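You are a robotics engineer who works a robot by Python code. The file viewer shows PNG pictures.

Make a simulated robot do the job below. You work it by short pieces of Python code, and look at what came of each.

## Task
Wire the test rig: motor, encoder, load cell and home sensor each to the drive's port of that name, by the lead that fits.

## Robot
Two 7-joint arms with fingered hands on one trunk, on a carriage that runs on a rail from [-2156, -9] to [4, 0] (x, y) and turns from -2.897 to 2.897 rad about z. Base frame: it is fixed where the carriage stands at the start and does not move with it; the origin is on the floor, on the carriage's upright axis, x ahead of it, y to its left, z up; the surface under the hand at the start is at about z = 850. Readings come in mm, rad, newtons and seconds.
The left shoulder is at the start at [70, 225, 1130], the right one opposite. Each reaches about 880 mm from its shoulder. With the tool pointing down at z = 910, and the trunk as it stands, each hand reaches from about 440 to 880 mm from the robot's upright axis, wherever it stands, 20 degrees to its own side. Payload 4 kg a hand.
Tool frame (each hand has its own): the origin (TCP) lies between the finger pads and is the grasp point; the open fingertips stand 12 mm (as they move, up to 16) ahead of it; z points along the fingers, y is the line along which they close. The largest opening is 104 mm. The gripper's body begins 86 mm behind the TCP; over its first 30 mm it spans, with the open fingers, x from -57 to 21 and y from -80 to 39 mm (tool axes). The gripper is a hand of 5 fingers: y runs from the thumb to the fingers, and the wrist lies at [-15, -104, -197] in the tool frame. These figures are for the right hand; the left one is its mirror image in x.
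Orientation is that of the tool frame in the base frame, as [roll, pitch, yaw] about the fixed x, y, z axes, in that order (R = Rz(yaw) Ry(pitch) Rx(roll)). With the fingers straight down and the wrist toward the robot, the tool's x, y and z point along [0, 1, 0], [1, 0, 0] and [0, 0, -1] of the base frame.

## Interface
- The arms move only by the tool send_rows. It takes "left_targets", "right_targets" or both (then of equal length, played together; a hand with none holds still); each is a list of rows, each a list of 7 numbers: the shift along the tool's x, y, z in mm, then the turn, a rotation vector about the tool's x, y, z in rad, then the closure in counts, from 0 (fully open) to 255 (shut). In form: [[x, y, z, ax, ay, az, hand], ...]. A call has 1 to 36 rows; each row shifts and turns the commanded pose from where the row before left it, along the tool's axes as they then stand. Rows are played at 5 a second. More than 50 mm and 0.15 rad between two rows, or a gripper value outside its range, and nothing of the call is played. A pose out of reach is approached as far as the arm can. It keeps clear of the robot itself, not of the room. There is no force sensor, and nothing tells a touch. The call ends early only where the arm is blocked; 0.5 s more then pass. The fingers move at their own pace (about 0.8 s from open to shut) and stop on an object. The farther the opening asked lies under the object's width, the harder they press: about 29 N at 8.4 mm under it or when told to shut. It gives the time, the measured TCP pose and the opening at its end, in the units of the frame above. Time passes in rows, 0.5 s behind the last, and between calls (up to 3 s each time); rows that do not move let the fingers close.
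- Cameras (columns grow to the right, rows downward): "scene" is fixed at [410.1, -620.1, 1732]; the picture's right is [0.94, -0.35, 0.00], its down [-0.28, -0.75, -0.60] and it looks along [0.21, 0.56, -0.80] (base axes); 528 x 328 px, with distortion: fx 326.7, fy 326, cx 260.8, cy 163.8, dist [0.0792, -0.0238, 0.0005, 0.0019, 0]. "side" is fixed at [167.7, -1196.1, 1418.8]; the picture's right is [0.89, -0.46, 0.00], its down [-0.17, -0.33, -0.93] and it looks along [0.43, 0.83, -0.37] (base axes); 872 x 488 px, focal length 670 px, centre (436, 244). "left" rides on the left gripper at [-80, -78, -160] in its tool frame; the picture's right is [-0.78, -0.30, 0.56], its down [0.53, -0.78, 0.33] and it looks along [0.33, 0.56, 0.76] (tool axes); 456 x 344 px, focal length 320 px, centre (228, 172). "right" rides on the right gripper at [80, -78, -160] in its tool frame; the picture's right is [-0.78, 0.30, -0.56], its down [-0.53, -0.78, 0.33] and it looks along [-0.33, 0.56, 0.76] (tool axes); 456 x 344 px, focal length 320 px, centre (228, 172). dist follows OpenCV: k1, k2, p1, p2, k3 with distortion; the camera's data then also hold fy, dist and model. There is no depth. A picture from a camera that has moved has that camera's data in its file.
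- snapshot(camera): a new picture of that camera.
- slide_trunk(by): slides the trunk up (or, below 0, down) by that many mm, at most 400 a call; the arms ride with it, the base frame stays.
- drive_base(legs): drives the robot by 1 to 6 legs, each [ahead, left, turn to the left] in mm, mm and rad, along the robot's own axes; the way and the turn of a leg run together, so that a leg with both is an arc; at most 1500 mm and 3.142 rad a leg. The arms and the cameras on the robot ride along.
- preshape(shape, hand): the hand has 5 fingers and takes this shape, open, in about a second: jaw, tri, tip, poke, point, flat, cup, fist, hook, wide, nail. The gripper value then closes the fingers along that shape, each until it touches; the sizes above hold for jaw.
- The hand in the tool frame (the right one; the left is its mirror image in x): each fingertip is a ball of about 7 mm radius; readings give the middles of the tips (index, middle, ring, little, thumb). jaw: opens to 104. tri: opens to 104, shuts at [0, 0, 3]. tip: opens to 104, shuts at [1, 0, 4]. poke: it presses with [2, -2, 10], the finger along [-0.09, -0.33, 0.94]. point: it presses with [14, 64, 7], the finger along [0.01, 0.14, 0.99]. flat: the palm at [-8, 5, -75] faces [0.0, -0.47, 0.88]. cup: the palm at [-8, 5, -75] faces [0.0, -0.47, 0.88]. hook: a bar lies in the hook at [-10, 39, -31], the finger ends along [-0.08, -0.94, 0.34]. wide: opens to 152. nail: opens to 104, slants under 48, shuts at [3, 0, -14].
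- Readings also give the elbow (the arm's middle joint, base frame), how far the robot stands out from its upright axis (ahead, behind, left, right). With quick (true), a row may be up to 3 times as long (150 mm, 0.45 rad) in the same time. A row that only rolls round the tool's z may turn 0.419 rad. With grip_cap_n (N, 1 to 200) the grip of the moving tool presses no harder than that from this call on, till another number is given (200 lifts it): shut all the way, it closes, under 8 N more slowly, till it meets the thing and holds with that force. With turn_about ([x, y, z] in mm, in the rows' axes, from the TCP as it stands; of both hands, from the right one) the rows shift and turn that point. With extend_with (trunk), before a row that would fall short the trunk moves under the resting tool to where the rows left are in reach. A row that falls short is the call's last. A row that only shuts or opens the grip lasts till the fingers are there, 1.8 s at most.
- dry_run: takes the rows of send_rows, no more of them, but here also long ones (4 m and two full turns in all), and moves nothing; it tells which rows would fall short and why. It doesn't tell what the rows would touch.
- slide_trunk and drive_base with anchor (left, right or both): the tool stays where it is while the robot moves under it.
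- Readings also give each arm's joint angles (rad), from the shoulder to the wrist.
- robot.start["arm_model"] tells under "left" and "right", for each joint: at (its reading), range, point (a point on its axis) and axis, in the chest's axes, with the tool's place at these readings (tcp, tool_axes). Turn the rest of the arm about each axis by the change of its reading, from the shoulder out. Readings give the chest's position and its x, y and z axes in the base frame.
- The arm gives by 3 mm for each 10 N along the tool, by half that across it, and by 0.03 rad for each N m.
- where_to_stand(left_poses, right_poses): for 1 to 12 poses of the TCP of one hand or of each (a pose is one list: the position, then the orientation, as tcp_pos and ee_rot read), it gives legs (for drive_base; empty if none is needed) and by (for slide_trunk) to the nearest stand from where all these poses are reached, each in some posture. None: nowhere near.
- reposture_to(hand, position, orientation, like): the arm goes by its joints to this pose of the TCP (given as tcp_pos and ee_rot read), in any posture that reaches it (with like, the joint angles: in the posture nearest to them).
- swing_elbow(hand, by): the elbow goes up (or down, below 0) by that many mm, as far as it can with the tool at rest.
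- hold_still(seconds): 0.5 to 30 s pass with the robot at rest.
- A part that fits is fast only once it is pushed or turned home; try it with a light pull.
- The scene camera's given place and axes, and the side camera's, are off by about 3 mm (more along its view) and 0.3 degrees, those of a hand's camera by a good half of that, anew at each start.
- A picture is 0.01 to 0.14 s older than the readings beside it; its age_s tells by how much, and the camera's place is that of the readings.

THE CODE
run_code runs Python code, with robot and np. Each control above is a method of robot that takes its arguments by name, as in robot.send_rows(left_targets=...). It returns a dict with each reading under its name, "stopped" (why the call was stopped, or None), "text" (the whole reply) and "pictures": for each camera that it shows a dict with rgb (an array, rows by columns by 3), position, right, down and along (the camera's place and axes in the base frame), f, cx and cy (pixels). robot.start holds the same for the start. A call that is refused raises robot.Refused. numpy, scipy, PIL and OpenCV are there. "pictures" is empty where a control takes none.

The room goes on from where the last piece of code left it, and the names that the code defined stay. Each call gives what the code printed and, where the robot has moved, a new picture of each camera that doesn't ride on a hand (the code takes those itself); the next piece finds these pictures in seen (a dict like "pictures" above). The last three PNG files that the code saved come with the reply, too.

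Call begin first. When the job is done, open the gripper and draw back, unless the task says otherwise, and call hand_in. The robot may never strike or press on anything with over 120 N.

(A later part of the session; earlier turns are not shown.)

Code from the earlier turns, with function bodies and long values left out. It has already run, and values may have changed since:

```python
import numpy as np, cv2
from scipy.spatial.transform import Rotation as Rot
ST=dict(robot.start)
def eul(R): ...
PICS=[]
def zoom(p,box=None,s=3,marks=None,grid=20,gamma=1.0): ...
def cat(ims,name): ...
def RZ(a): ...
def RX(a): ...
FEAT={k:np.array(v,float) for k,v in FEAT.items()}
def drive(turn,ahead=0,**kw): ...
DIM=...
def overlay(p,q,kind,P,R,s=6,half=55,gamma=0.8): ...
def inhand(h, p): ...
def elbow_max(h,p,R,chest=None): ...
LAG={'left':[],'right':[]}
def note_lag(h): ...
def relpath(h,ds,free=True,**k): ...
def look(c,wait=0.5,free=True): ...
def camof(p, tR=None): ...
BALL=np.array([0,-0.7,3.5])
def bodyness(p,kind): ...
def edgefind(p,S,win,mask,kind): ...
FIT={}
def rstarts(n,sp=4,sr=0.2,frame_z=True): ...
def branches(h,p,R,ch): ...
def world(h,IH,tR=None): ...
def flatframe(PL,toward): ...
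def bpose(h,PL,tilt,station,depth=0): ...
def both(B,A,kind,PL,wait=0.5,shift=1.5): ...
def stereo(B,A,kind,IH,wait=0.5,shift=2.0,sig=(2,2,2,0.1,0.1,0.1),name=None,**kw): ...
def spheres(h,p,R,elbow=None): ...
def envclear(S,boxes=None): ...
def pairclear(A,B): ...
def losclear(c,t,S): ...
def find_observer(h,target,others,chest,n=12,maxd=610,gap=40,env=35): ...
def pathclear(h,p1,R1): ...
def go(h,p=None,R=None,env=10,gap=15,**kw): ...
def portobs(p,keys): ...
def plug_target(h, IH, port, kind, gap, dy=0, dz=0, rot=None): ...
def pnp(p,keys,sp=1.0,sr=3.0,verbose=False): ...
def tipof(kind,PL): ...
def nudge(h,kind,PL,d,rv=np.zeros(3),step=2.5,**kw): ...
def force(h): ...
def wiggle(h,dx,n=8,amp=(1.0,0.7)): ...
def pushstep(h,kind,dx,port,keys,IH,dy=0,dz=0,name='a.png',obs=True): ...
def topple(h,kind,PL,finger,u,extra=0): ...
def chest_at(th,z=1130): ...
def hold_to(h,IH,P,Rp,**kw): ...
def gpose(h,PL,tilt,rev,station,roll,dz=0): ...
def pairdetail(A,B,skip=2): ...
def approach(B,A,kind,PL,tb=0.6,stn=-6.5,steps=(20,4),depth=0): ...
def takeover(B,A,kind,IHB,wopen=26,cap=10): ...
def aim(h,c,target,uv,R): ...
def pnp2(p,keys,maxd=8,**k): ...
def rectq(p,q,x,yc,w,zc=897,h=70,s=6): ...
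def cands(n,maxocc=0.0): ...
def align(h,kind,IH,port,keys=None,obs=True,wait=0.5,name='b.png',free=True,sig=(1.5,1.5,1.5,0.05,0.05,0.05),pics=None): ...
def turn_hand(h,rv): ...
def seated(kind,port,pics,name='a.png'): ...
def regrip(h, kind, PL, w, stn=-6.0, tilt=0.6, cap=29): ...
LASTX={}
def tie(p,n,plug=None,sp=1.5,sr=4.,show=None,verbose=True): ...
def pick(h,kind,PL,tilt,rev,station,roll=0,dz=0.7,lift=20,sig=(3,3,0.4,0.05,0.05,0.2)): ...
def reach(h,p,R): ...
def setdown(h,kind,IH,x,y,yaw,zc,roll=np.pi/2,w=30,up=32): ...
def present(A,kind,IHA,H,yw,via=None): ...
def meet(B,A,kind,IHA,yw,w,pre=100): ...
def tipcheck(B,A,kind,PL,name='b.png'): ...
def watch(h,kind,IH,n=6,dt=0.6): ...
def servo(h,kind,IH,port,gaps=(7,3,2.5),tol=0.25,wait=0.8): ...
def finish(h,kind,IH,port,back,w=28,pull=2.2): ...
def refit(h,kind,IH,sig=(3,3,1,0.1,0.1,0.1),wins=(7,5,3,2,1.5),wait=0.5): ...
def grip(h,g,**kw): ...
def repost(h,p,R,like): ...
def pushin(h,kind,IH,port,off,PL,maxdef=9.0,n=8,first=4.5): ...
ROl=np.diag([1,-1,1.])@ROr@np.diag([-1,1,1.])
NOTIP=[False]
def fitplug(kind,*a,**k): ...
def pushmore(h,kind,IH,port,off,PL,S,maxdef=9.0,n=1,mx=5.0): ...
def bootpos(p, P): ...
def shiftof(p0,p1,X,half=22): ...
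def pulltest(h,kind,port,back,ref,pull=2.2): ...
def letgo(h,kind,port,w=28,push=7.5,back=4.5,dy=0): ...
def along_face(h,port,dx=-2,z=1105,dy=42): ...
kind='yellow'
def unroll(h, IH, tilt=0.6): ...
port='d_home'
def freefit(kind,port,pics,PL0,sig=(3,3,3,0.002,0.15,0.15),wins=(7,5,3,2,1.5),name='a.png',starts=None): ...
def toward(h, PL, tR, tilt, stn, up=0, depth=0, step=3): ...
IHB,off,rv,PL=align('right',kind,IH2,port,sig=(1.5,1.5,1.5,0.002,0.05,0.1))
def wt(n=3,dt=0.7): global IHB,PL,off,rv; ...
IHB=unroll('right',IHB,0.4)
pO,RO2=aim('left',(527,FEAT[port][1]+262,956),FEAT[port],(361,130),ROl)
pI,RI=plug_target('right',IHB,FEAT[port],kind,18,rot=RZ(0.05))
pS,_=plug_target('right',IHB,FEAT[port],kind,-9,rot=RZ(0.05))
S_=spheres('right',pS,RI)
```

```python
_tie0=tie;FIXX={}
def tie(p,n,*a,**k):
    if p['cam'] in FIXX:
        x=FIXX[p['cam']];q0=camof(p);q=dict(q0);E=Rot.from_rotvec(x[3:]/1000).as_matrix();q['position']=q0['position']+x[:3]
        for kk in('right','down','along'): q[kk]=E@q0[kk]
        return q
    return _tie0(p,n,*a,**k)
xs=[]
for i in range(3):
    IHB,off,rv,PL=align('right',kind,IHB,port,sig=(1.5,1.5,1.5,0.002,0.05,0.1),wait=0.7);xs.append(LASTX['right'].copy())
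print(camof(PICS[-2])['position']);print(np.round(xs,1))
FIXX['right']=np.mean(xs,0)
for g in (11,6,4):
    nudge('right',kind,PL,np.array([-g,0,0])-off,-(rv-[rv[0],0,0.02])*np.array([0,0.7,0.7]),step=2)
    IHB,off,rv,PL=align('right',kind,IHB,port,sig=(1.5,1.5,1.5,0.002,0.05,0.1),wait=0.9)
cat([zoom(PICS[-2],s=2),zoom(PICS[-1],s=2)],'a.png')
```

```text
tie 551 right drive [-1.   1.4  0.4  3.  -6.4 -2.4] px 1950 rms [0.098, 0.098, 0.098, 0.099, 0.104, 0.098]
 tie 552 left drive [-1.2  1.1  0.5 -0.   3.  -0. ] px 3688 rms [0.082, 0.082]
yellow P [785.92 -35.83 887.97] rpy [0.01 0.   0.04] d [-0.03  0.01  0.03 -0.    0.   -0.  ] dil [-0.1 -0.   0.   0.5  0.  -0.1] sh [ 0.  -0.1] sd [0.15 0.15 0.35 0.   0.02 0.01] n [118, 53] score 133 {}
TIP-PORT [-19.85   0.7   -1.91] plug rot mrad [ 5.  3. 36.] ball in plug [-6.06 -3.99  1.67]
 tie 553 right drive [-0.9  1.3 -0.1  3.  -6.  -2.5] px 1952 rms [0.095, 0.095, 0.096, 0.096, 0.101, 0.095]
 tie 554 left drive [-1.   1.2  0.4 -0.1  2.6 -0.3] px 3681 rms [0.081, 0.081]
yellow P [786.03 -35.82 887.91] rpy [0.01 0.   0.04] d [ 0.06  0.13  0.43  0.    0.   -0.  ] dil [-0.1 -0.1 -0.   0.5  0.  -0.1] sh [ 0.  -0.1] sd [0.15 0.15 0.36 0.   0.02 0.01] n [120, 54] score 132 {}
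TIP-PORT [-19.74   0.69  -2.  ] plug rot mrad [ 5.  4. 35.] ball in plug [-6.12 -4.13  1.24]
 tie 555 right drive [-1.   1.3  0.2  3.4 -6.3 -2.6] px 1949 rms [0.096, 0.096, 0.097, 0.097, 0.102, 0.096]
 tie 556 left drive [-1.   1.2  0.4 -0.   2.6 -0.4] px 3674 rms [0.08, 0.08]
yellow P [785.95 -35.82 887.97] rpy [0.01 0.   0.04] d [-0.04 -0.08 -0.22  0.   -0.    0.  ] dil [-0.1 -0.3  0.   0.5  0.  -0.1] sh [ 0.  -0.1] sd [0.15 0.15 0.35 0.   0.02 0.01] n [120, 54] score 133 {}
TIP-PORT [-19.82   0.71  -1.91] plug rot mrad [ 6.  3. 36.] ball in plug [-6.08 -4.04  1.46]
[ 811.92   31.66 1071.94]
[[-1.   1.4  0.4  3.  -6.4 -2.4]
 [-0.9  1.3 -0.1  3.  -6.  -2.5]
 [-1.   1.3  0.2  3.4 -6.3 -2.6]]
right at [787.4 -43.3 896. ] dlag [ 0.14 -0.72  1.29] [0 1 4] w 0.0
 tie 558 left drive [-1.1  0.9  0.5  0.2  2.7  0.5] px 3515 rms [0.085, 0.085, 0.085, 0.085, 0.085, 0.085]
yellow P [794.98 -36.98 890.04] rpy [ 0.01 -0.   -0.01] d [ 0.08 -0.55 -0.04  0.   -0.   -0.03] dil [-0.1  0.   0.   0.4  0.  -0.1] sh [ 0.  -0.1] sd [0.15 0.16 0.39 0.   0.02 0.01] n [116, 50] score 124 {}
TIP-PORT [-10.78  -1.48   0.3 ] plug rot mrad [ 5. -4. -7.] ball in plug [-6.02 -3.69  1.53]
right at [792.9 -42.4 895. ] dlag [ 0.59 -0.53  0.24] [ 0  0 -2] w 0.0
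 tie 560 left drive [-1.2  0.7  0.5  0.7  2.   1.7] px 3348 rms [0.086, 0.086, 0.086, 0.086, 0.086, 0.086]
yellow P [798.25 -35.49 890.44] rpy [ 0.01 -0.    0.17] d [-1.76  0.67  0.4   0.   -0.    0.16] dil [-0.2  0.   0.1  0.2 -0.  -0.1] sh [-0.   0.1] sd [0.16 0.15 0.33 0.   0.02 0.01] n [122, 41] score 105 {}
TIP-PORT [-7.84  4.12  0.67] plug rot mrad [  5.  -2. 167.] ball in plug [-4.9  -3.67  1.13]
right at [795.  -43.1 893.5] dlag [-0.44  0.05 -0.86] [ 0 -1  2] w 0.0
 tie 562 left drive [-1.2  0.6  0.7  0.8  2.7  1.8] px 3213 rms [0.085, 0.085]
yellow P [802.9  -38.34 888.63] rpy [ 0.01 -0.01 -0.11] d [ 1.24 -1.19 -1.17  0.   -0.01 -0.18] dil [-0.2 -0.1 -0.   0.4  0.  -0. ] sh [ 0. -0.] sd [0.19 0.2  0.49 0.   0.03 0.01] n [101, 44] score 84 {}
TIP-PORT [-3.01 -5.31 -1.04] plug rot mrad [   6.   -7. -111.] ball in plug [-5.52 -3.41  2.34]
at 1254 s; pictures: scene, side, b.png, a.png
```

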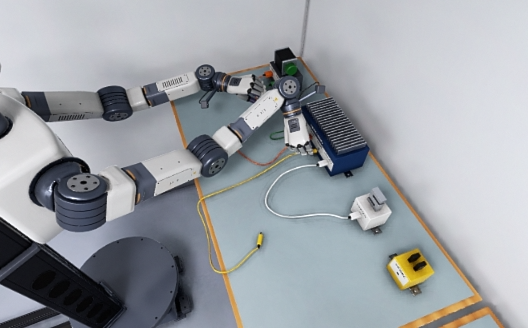

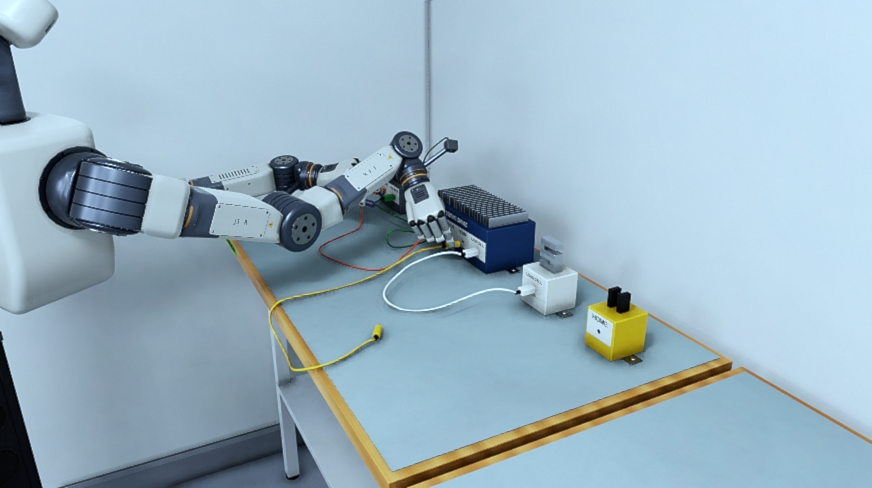

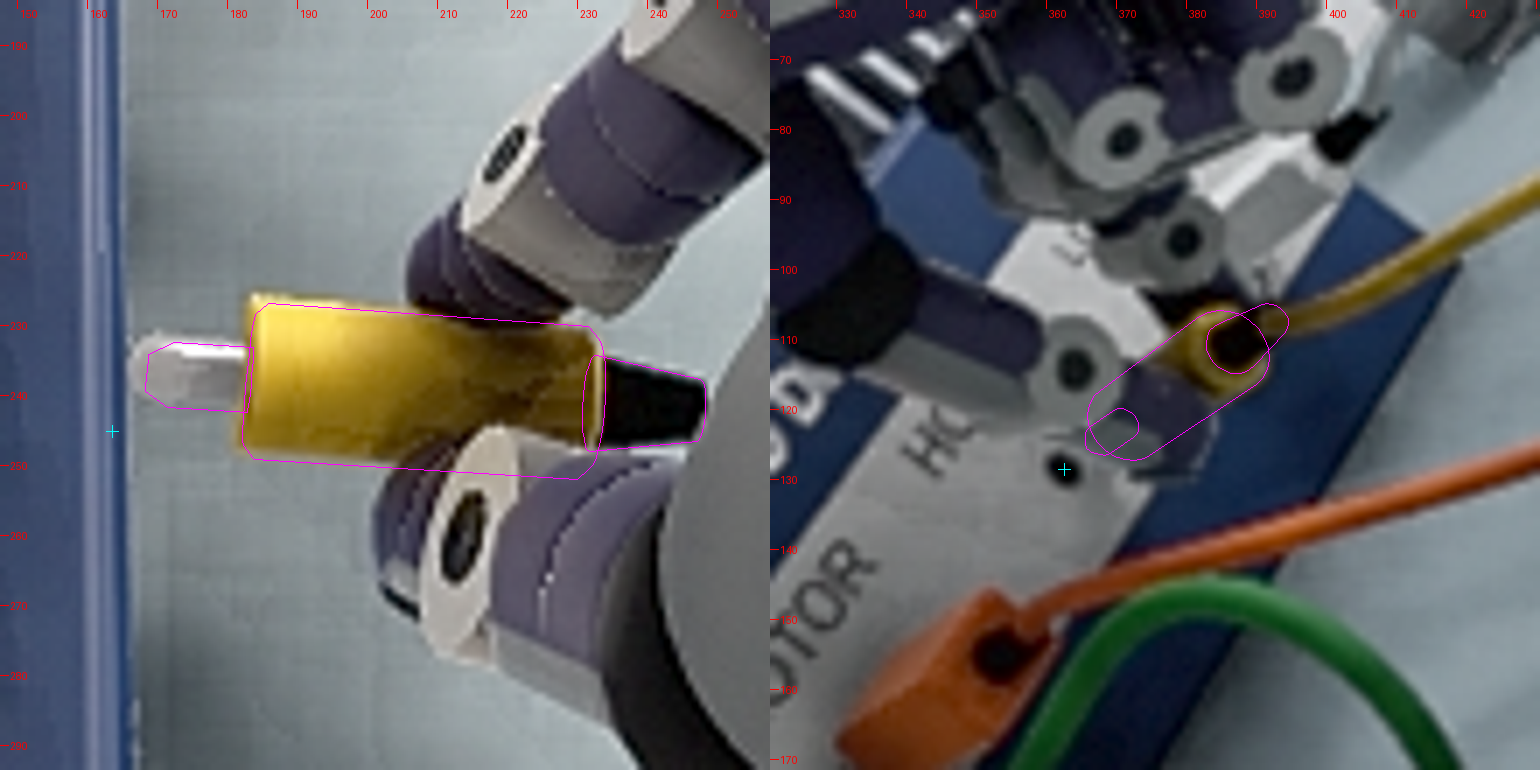

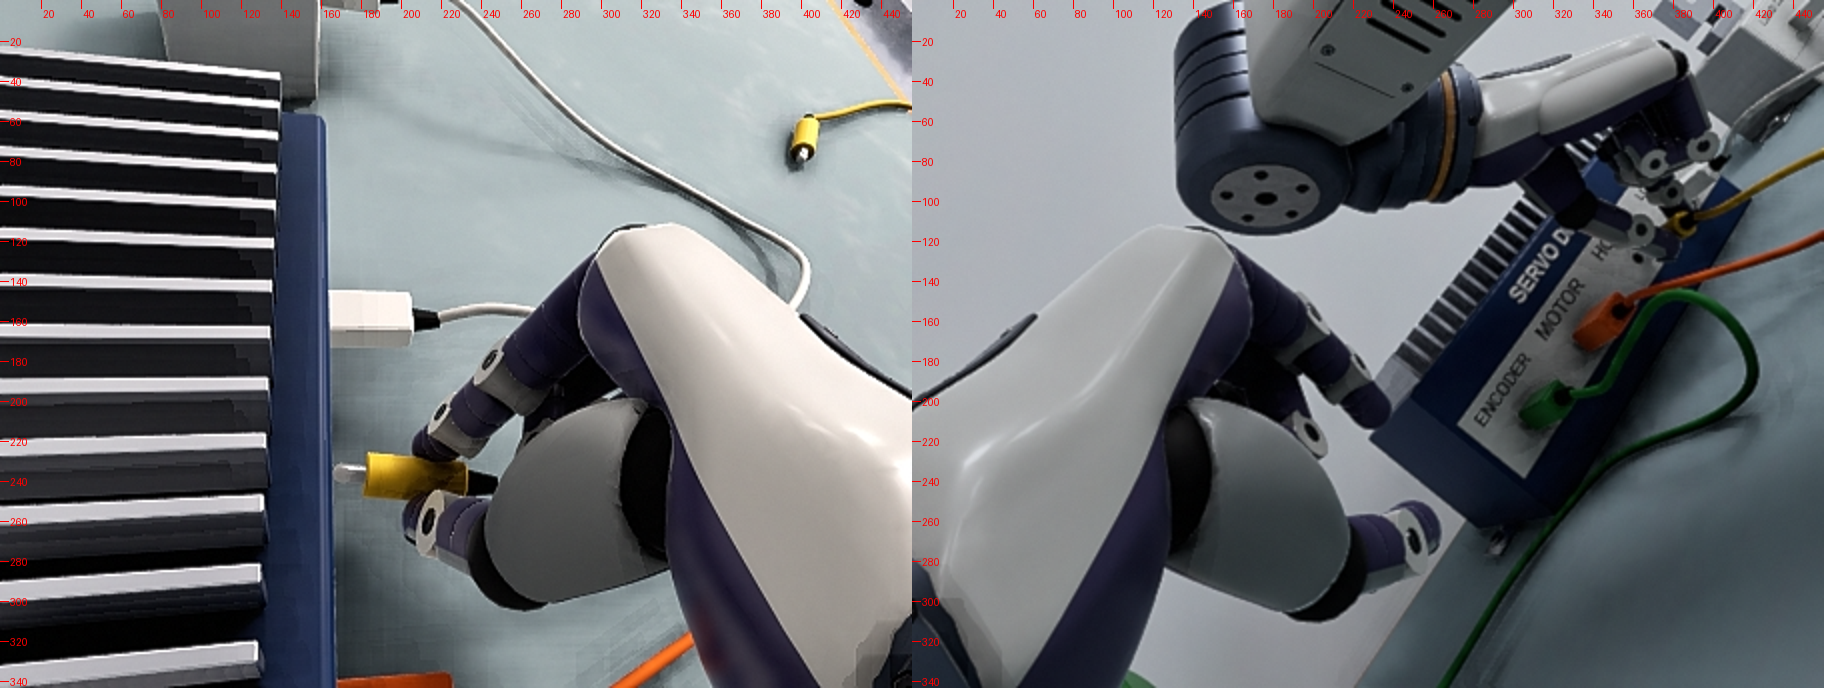

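```python
DIM['yellow']['tl']=9.7
nudge('right',kind,PL,np.array([-7,3,0.5]),np.array([0,0,0.07]),step=2)
grip('right',255,grip_cap_n=10)
wt(6,0.6)
```

```text
right at [789.1 -43.  894.3] dlag [ 0.39 -0.63 -0.6 ] [-1 -1  0] w 0.0
right width 0.8 tips [[1.5, 9.1, 5.4], [-8.7, -2.0, -59.0], [-24.3, -3.6, -64.7], [-36.9, -5.3, -70.4], [-4.0, -12.1, 3.1]]
 settled 0.3
off [-10.35  -8.53   0.49] rot [  30.   -9. -110.] ball [-4.18  0.53  1.3 ] 127 [[1.5, 9.7, 5.5], [-3.8, -12.9, 3.0]] 0.4
off [-10.42  -7.44   0.86] rot [ 16. -15. -78.] ball [-3.88  0.33  0.95] 124 [[1.5, 9.7, 5.5], [-3.8, -10.3, 2.0]] 0.3
off [-10.76  -2.93  -0.12] rot [-26.   5.  22.] ball [-3.48 -1.39  1.23] 132 [[1.1, 8.2, 5.2], [-5.4, -11.4, 2.8]] 0.4
off [-10.76  -2.7   -0.04] rot [-28.   4.  28.] ball [-3.45 -1.47  1.09] 124 [[1.1, 8.2, 5.2], [-5.4, -11.4, 2.8]] 0.3
off [-10.68  -2.68  -0.14] rot [-28.   6.  27.] ball [-3.48 -1.51  0.92] 125 [[1.1, 8.2, 5.2], [-5.4, -11.4, 2.8]] 0.4
off [-10.53  -2.87  -0.13] rot [-27.   4.  26.] ball [-3.48 -1.41  0.99] 131 [[1.1, 8.2, 5.2], [-5.4, -11.4, 2.8]] 0.4
at 1261 s; pictures: scene, side, b.png
```

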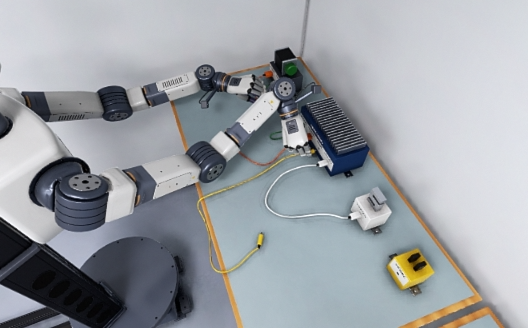

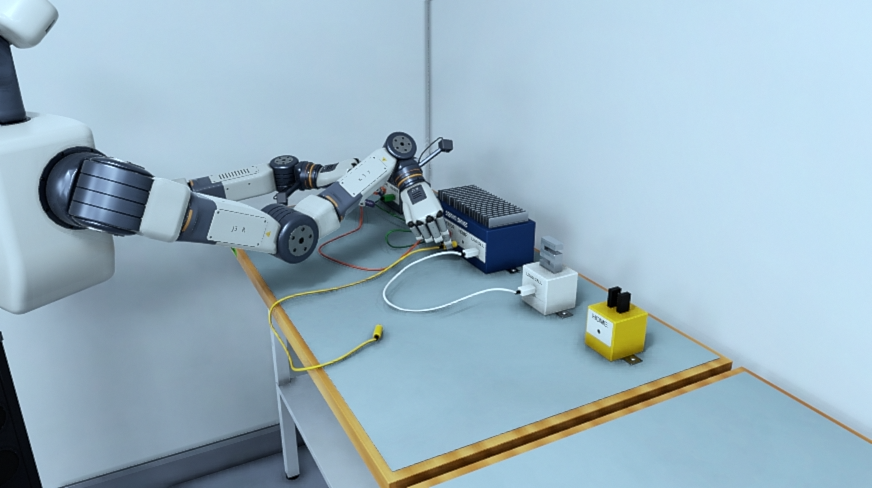

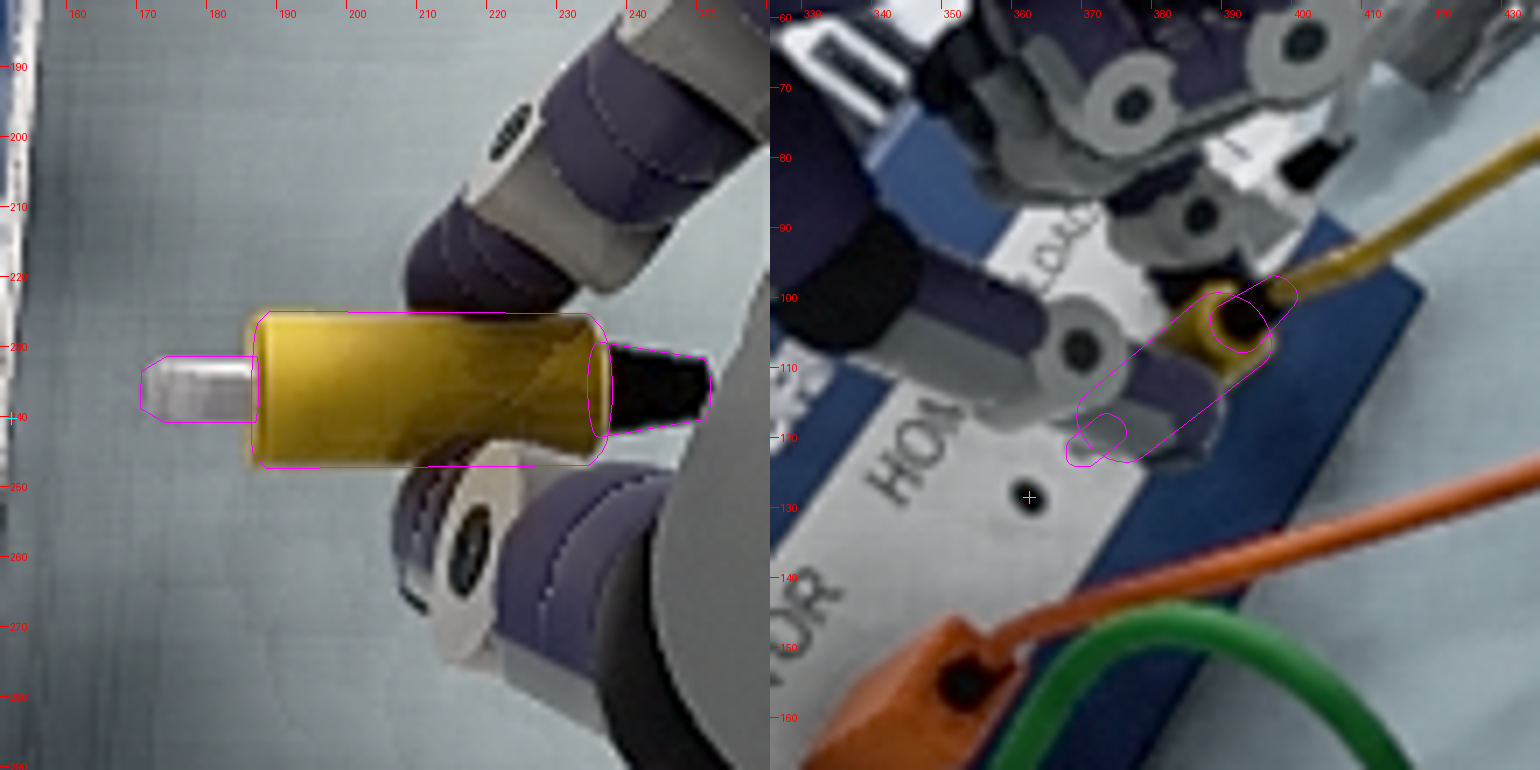

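```python
def whitechk(a):
    q=tie(a,'drive');NOTIP[0]=True
    try: P=fitplug('white',[(a,q)],FEAT['d_lc']-[15.3,0,0],np.eye(3),sig=(3,3,0.01,0.002,0.002,0.02),wins=(4,3,2,1.5),verbose=False)
    finally: NOTIP[0]=False
    print('white offset',P[0]-FEAT['d_lc']+[15.3,0,0],round(FIT['score']));return P
for i in (-2,-4,-6): P=whitechk(PICS[i])
nudge('right',kind,PL,np.array([-3.5,0,0])-off,step=2)
wt(2,0.7);P=whitechk(PICS[-2]);overlay(PICS[-2],tie(PICS[-2],'drive'),'white',*P,s=7).save('a.png')
```

```text
white offset [1.41 1.32 0.  ] 88
white offset [1.26 1.42 0.  ] 89
white offset [1.19 1.25 0.  ] 88
right at [795.4 -39.1 895.2] dlag [-0.9   0.79  0.75] [ 1  1 -2] w 0.2
off [-3.45 -0.51  0.71] rot [-21.  -7.   8.] ball [-3.71 -1.32  0.83] 117 [[1.1, 8.2, 5.2], [-5.4, -11.4, 2.8]] 0.1
off [-3.47 -0.77  0.93] rot [-17. -10.  -6.] ball [-3.85 -1.37  0.94] 121 [[1.1, 8.2, 5.2], [-4.9, -12.9, 3.6]] 0.2
white offset [ 1.53  0.84 -0.  ] 87
at 1263 s; pictures: scene, side, b.png, a.png
```

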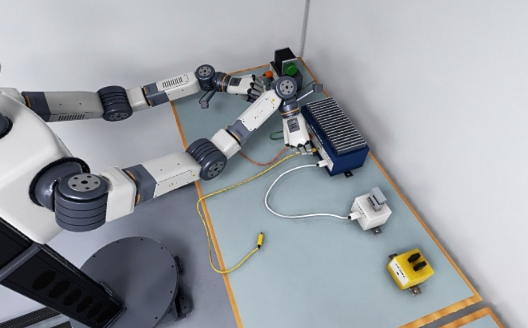

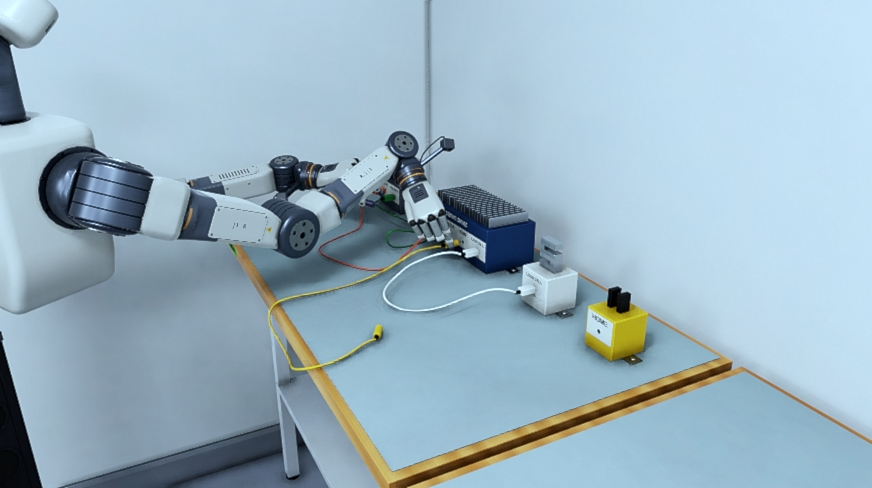

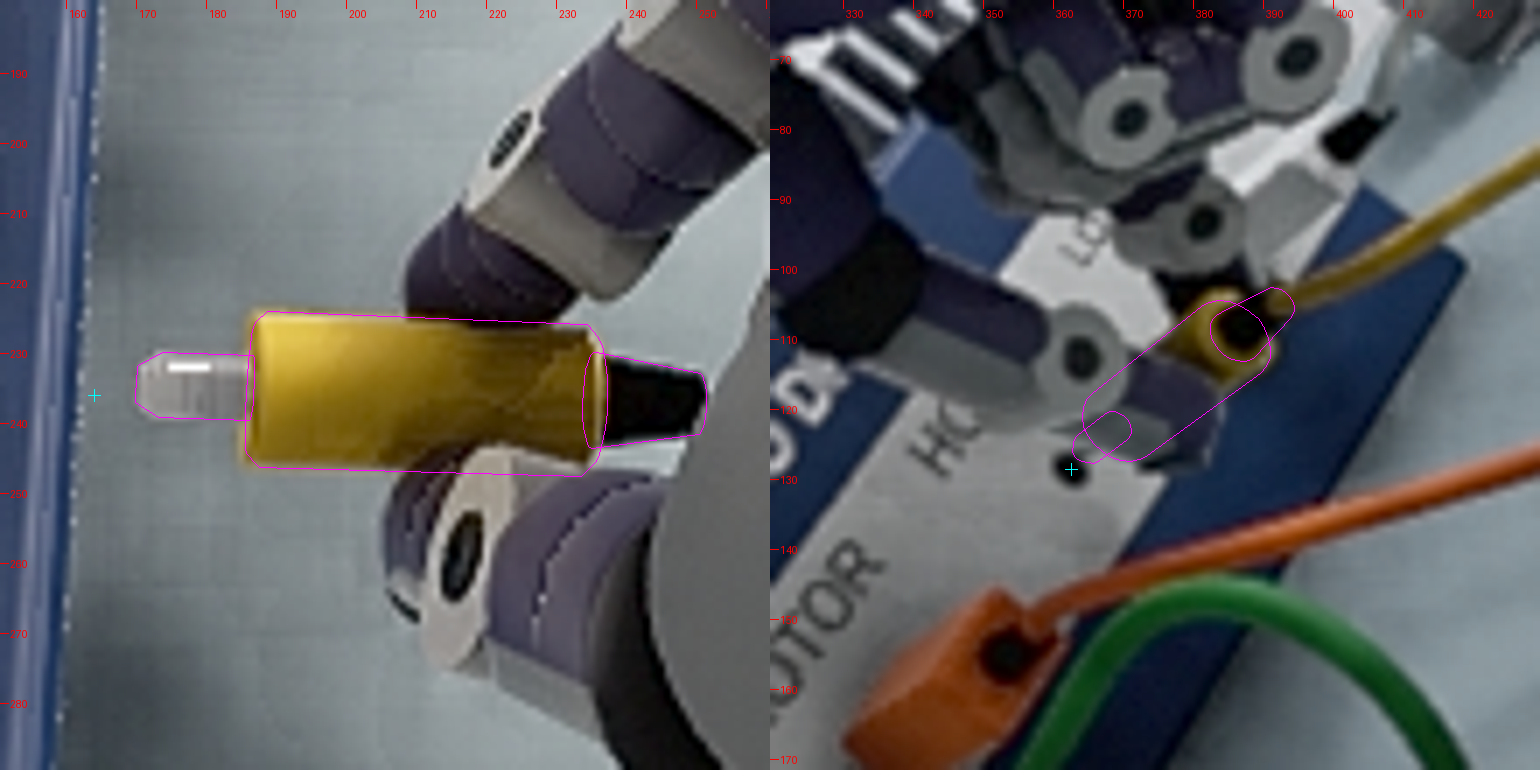

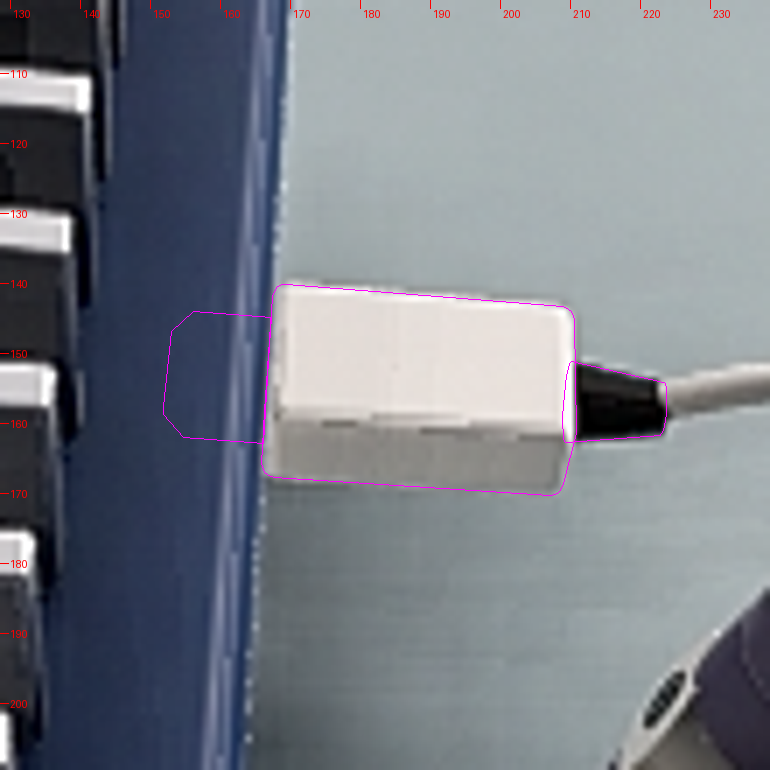

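```python
relpath('right',[[0.8,1.0,-0.9]],step=1)
wt(1,0.7)
if abs(off[1]-0.3)<0.8 and abs(off[2])<0.7 and np.abs(rv[1:]).max()<0.05:
    o2=off.copy();o2[1]-=0.3
    NOTIP[0]=True
    try: IHB,off,PL,cmd,defl=pushin('right',kind,IHB,port,o2,PL,n=1,first=4.5)
    finally: NOTIP[0]=False
    print(np.array(ST['right_fingertips'])[[0,4]].tolist())
```

```text
right at [794.9 -38.7 895.9] lag [-3.07 -1.09  1.22] [-2 -6  1] w 0.2
off [-3.41  0.45  0.5 ] rot [-19. -25.  -2.] ball [-3.76 -1.18  1.43] 122 [[1.1, 8.2, 5.2], [-4.9, -12.9, 3.6]] 0.2
right at [797.2 -38.3 894.1] lag [-2.98 -0.54 -0.08] [ 0 -6  2] w 0.2
right at [802.8 -38.3 894.3] lag [-3.08 -0.54  0.69] [ 1 -4  2] w 0.1
 tie 582 left drive [-1.3  0.7  0.7  0.6  1.5  0.9] px 2943 rms [0.089, 0.089, 0.089, 0.089, 0.089, 0.089]
yellow P [807.53 -35.83 889.1 ] rpy [-0.02  0.01 -0.03] d [-0.68 -0.79 -0.37 -0.    0.04 -0.02] dil [-0.3 -0.3  0.   0.4  0.   0. ] sh [ 0. -0.] sd [0.19 0.18 0.42 0.05 0.03 0.01] n [116, 43] score 111 {}
TIP-PORT [ 2.76 -0.85 -1.09] plug rot mrad [-19.  15. -27.] ball in plug [-3.13 -0.47  1.68]
== step 0 in 2.76 gap 6.94 deflection 1.7 force [-4.  1.  2.]
[[1.7, 9.2, 5.2], [-5.8, -12.5, 3.5]]
at 1268 s; pictures: scene, side, b.png, a.png
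```

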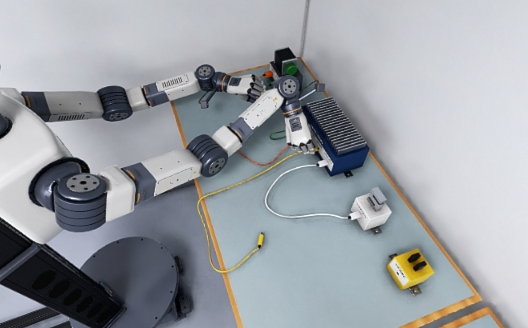

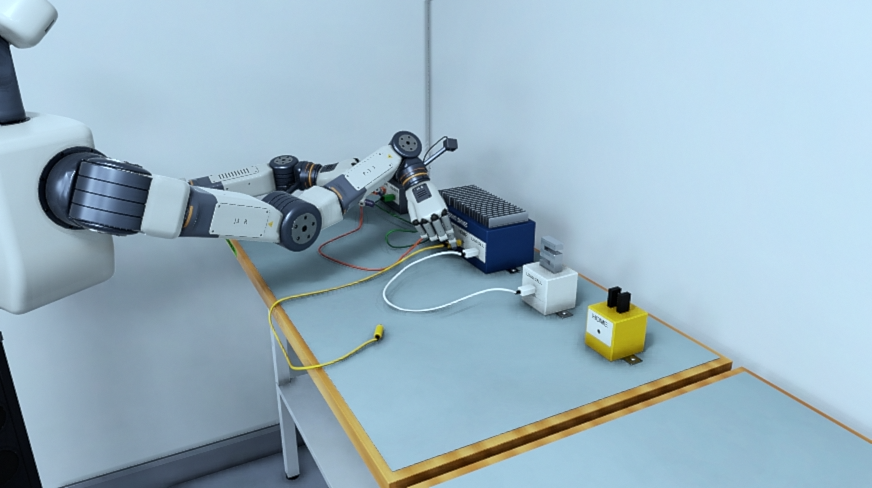

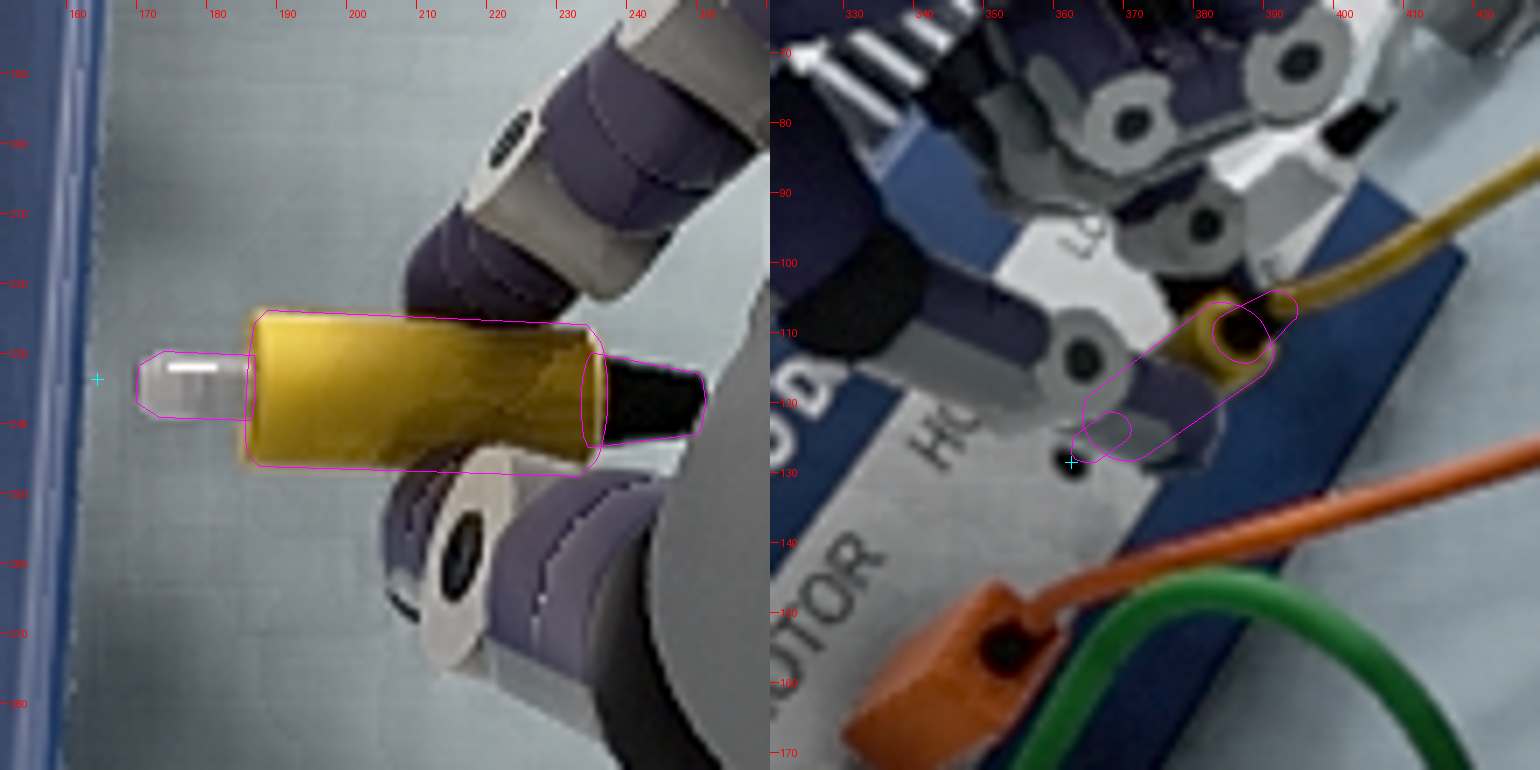

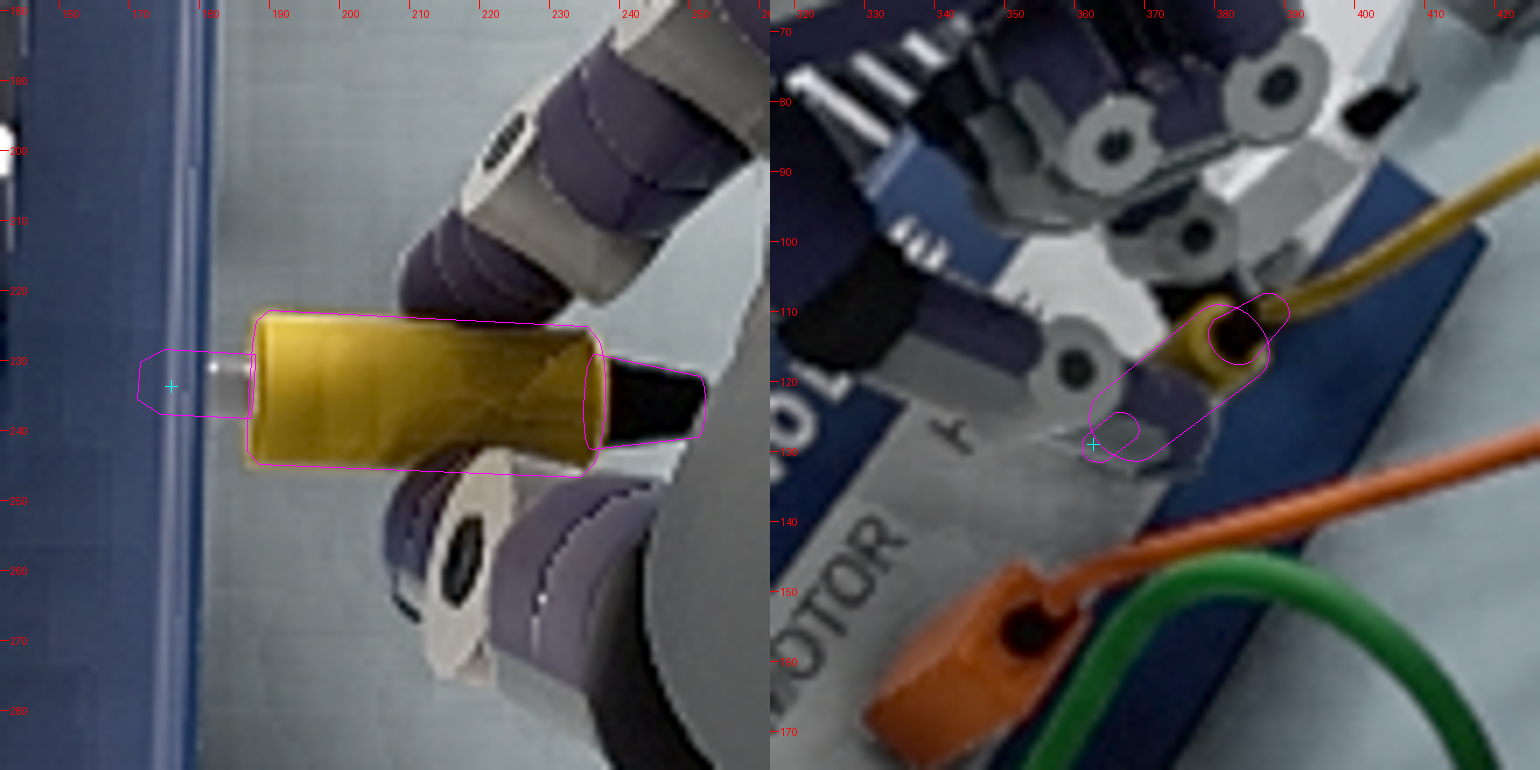

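```python
S=dict(defl=defl,cmd=cmd.copy())
def steps(n,mx=2.0,maxdef=9.0):
    global IHB,off,PL
    for i in range(n):
        IHB,off,PL=pushmore('right',kind,IHB,port,off,PL,S,mx=mx,n=1,maxdef=maxdef)
        e=IHB[1].T@(BALL-IHB[0])
        if FIT['score']<60 or abs(e[2])>2.6 or e[0]>0: print('stop',e);break
steps(2)
```

```text
right at [805.5 -38.6 893.4] lag [-2.38 -0.92 -0.46] [ 1 -4  1] w 0.7
 tie 584 left drive [-1.7  0.8  1.   0.3  1.3  0.6] px 2906 rms [0.091, 0.091, 0.091, 0.091, 0.091, 0.091]
yellow P [809.11 -36.13 888.91] rpy [-0.02  0.04 -0.  ] d [-1.02  0.01  0.72  0.    0.03  0.03] dil [-0.1 -0.1 -0.1  0.4  0.  -0.2] sh [ 0.  -0.2] sd [0.2  0.15 0.35 0.04 0.02 0.01] n [110, 44] score 111 {}
TIP-PORT [ 4.33 -0.51 -1.92] plug rot mrad [-15.  41.  -2.] ball in plug [-2.13 -0.38  0.93]
== in 4.33 gap 5.37 deflection 2.2 force [-2. -1. -2.] [[1.7, 9.2, 5.2], [-8.3, -11.1, 2.0]]
right at [805.9 -38.4 893.9] lag [-3.98 -1.12 -0.22] [ 0 -1  1] w 0.2
 tie 586 left drive [-1.7  0.8  1.  -0.3  1.2  0.3] px 2904 rms [0.088, 0.088, 0.088, 0.088, 0.088, 0.088]
yellow P [810.24 -35.84 889.35] rpy [-0.02  0.04 -0.01] d [ 0.74  0.09  0.05 -0.    0.   -0.01] dil [-0.2 -0.3  0.1  0.3 -0.  -0.2] sh [ 0.  -0.1] sd [0.17 0.17 0.4  0.04 0.02 0.01] n [115, 44] score 106 {}
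TIP-PORT [ 5.46 -0.4  -1.58] plug rot mrad [-20.  45.  -9.] ball in plug [-2.87 -0.5   0.84]
== in 5.46 gap 4.24 deflection 3.0 force [-11.  -3.  -3.] [[1.7, 9.2, 5.2], [-5.8, -11.3, 1.5]]
at 1274 s; pictures: scene, side, a.png
```

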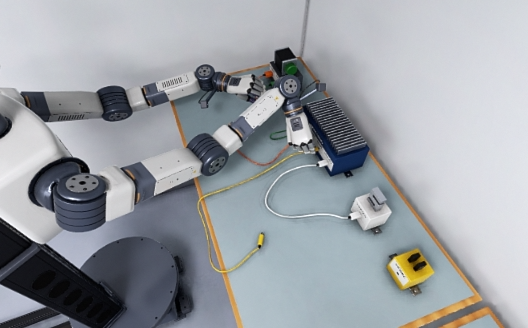

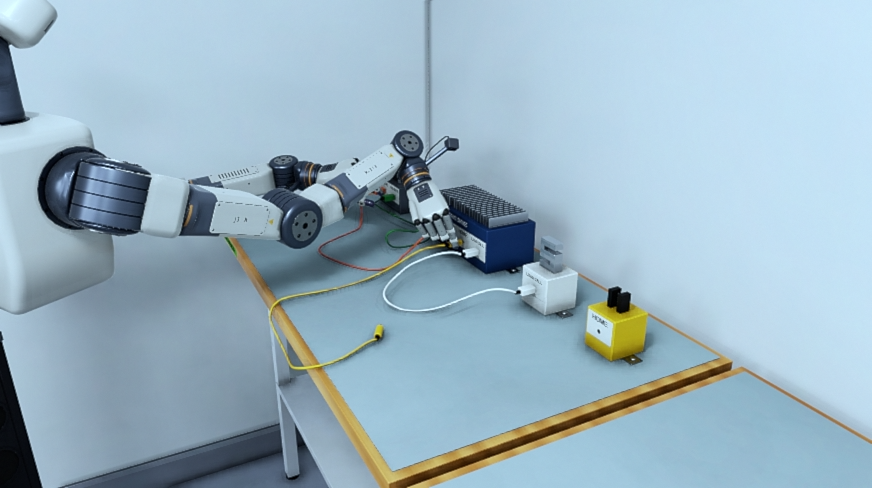

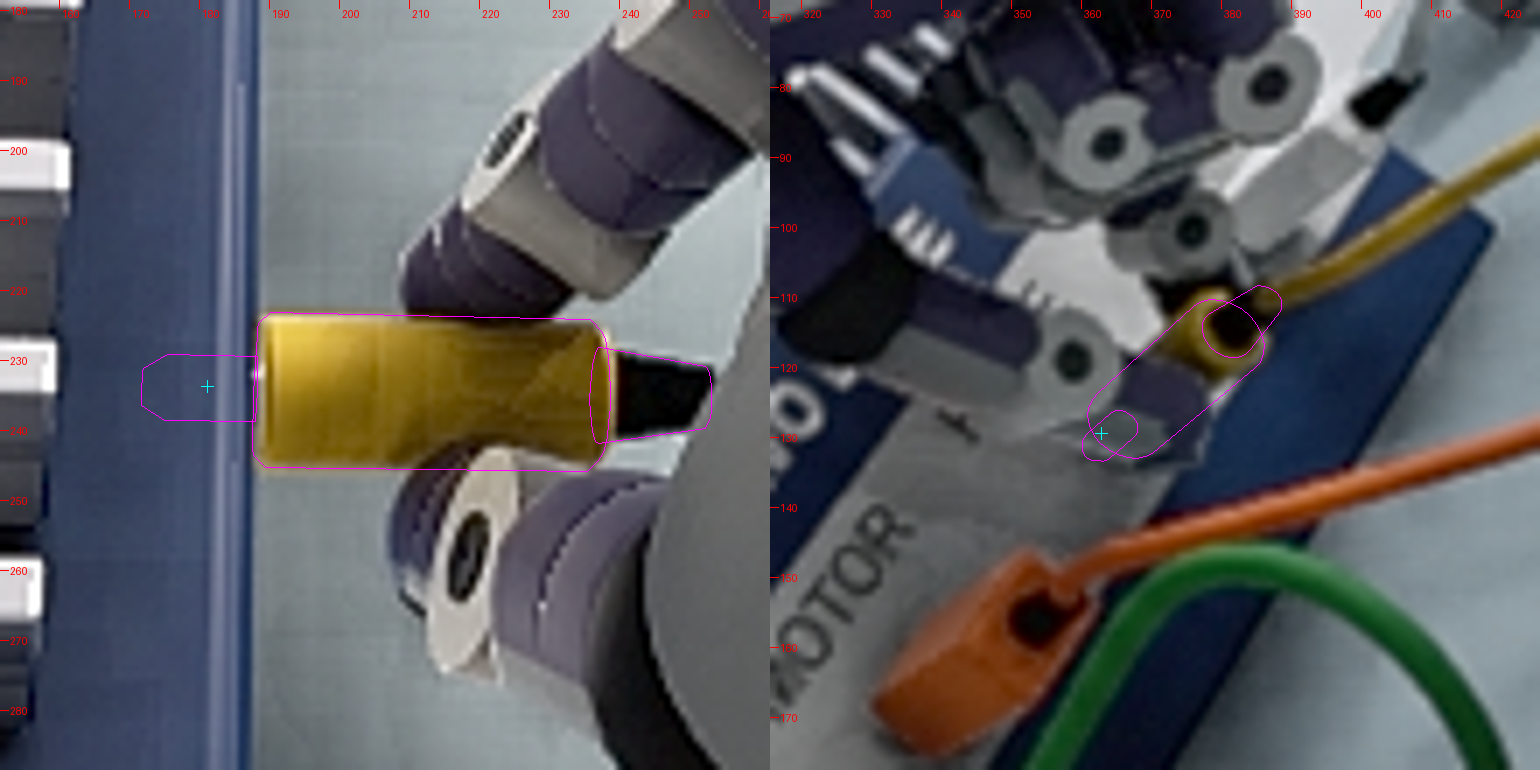

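```python
grip('right',255,grip_cap_n=15)
steps(3)
print(S)
```

```text
right width 0.2 tips [[1.7, 9.2, 5.2], [-8.7, -2.0, -59.0], [-24.3, -3.6, -64.7], [-36.9, -5.3, -70.4], [-5.8, -11.3, 1.5]]
 settled 0.2
right at [806.2 -37.7 894.5] lag [-5.68 -0.57  0.43] [-2 -3 -1] w 0.2
 tie 588 left drive [-2.2  0.3  1.3  0.   1.3  1.8] px 2903 rms [0.09, 0.09, 0.09, 0.09, 0.09, 0.09]
yellow P [809.56 -35.87 889.41] rpy [-0.02  0.04 -0.04] d [-0.97 -0.72 -0.62  0.   -0.   -0.02] dil [-0.2 -0.1 -0.1  0.4  0.  -0.1] sh [0.  0.1] sd [0.21 0.18 0.42 0.04 0.03 0.01] n [106, 42] score 105 {}
TIP-PORT [ 4.76 -1.09 -1.48] plug rot mrad [-19.  44. -36.] ball in plug [-1.94  0.17  1.53]
== in 4.76 gap 4.94 deflection 5.7 force [-21.   0.  -2.] [[1.7, 9.2, 5.2], [-5.8, -11.3, 1.5]]
right at [810.3 -36.3 893.7] lag [-3.58  0.75 -0.27] [-2  0 -2] w 0.2
 tie 590 left drive [-2.1  0.6  1.1 -0.7  1.3  0.7] px 2804 rms [0.094, 0.094, 0.094, 0.094, 0.094, 0.094]
yellow P [813.48 -34.32 889.03] rpy [-0.02  0.07 -0.05] d [-0.19  0.16  0.42  0.    0.02 -0.02] dil [-0.3  0.2 -0.2  0.4  0.  -0.1] sh [-0.  -0.1] sd [0.26 0.19 0.41 0.04 0.02 0.01] n [81, 39] score 87 {}
TIP-PORT [ 8.63  0.02 -2.39] plug rot mrad [-18.  65. -53.] ball in plug [-1.75  0.    1.08]
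== in 8.63 gap 1.07 deflection 3.9 force [-9. 10. -3.] [[1.7, 9.2, 5.2], [-5.5, -11.0, 3.0]]
right at [808.8 -36.9 894.7] lag [-7.08  1.07  0.64] [ 1 -1  0] w 0.2
 tie 592 left drive [-2.3  0.5  1.2 -1.1  1.4  1. ] px 2870 rms [0.095, 0.095, 0.095, 0.095, 0.095, 0.095]
yellow P [812.79 -35.04 889.35] rpy [-0.02  0.06 -0.03] d [ 0.81 -0.14 -0.69 -0.   -0.01  0.02] dil [-0.2  0.   0.   0.4 -0.  -0.1] sh [0.  0.1] sd [0.25 0.19 0.42 0.04 0.02 0.01] n [87, 42] score 88 {}
TIP-PORT [ 7.98 -0.17 -1.86] plug rot mrad [-17.  56. -32.] ball in plug [-2.59  0.14  1.73]
== in 7.98 gap 1.72 deflection 6.5 force [-29.  11.  -4.] [[1.7, 9.2, 5.2], [-5.4, -11.7, 2.3]]
{'defl': np.float64(6.517274109857226), 'cmd': array([17.91, -0.22, -0.12])}
at 1283 s; pictures: scene, side, a.png
```

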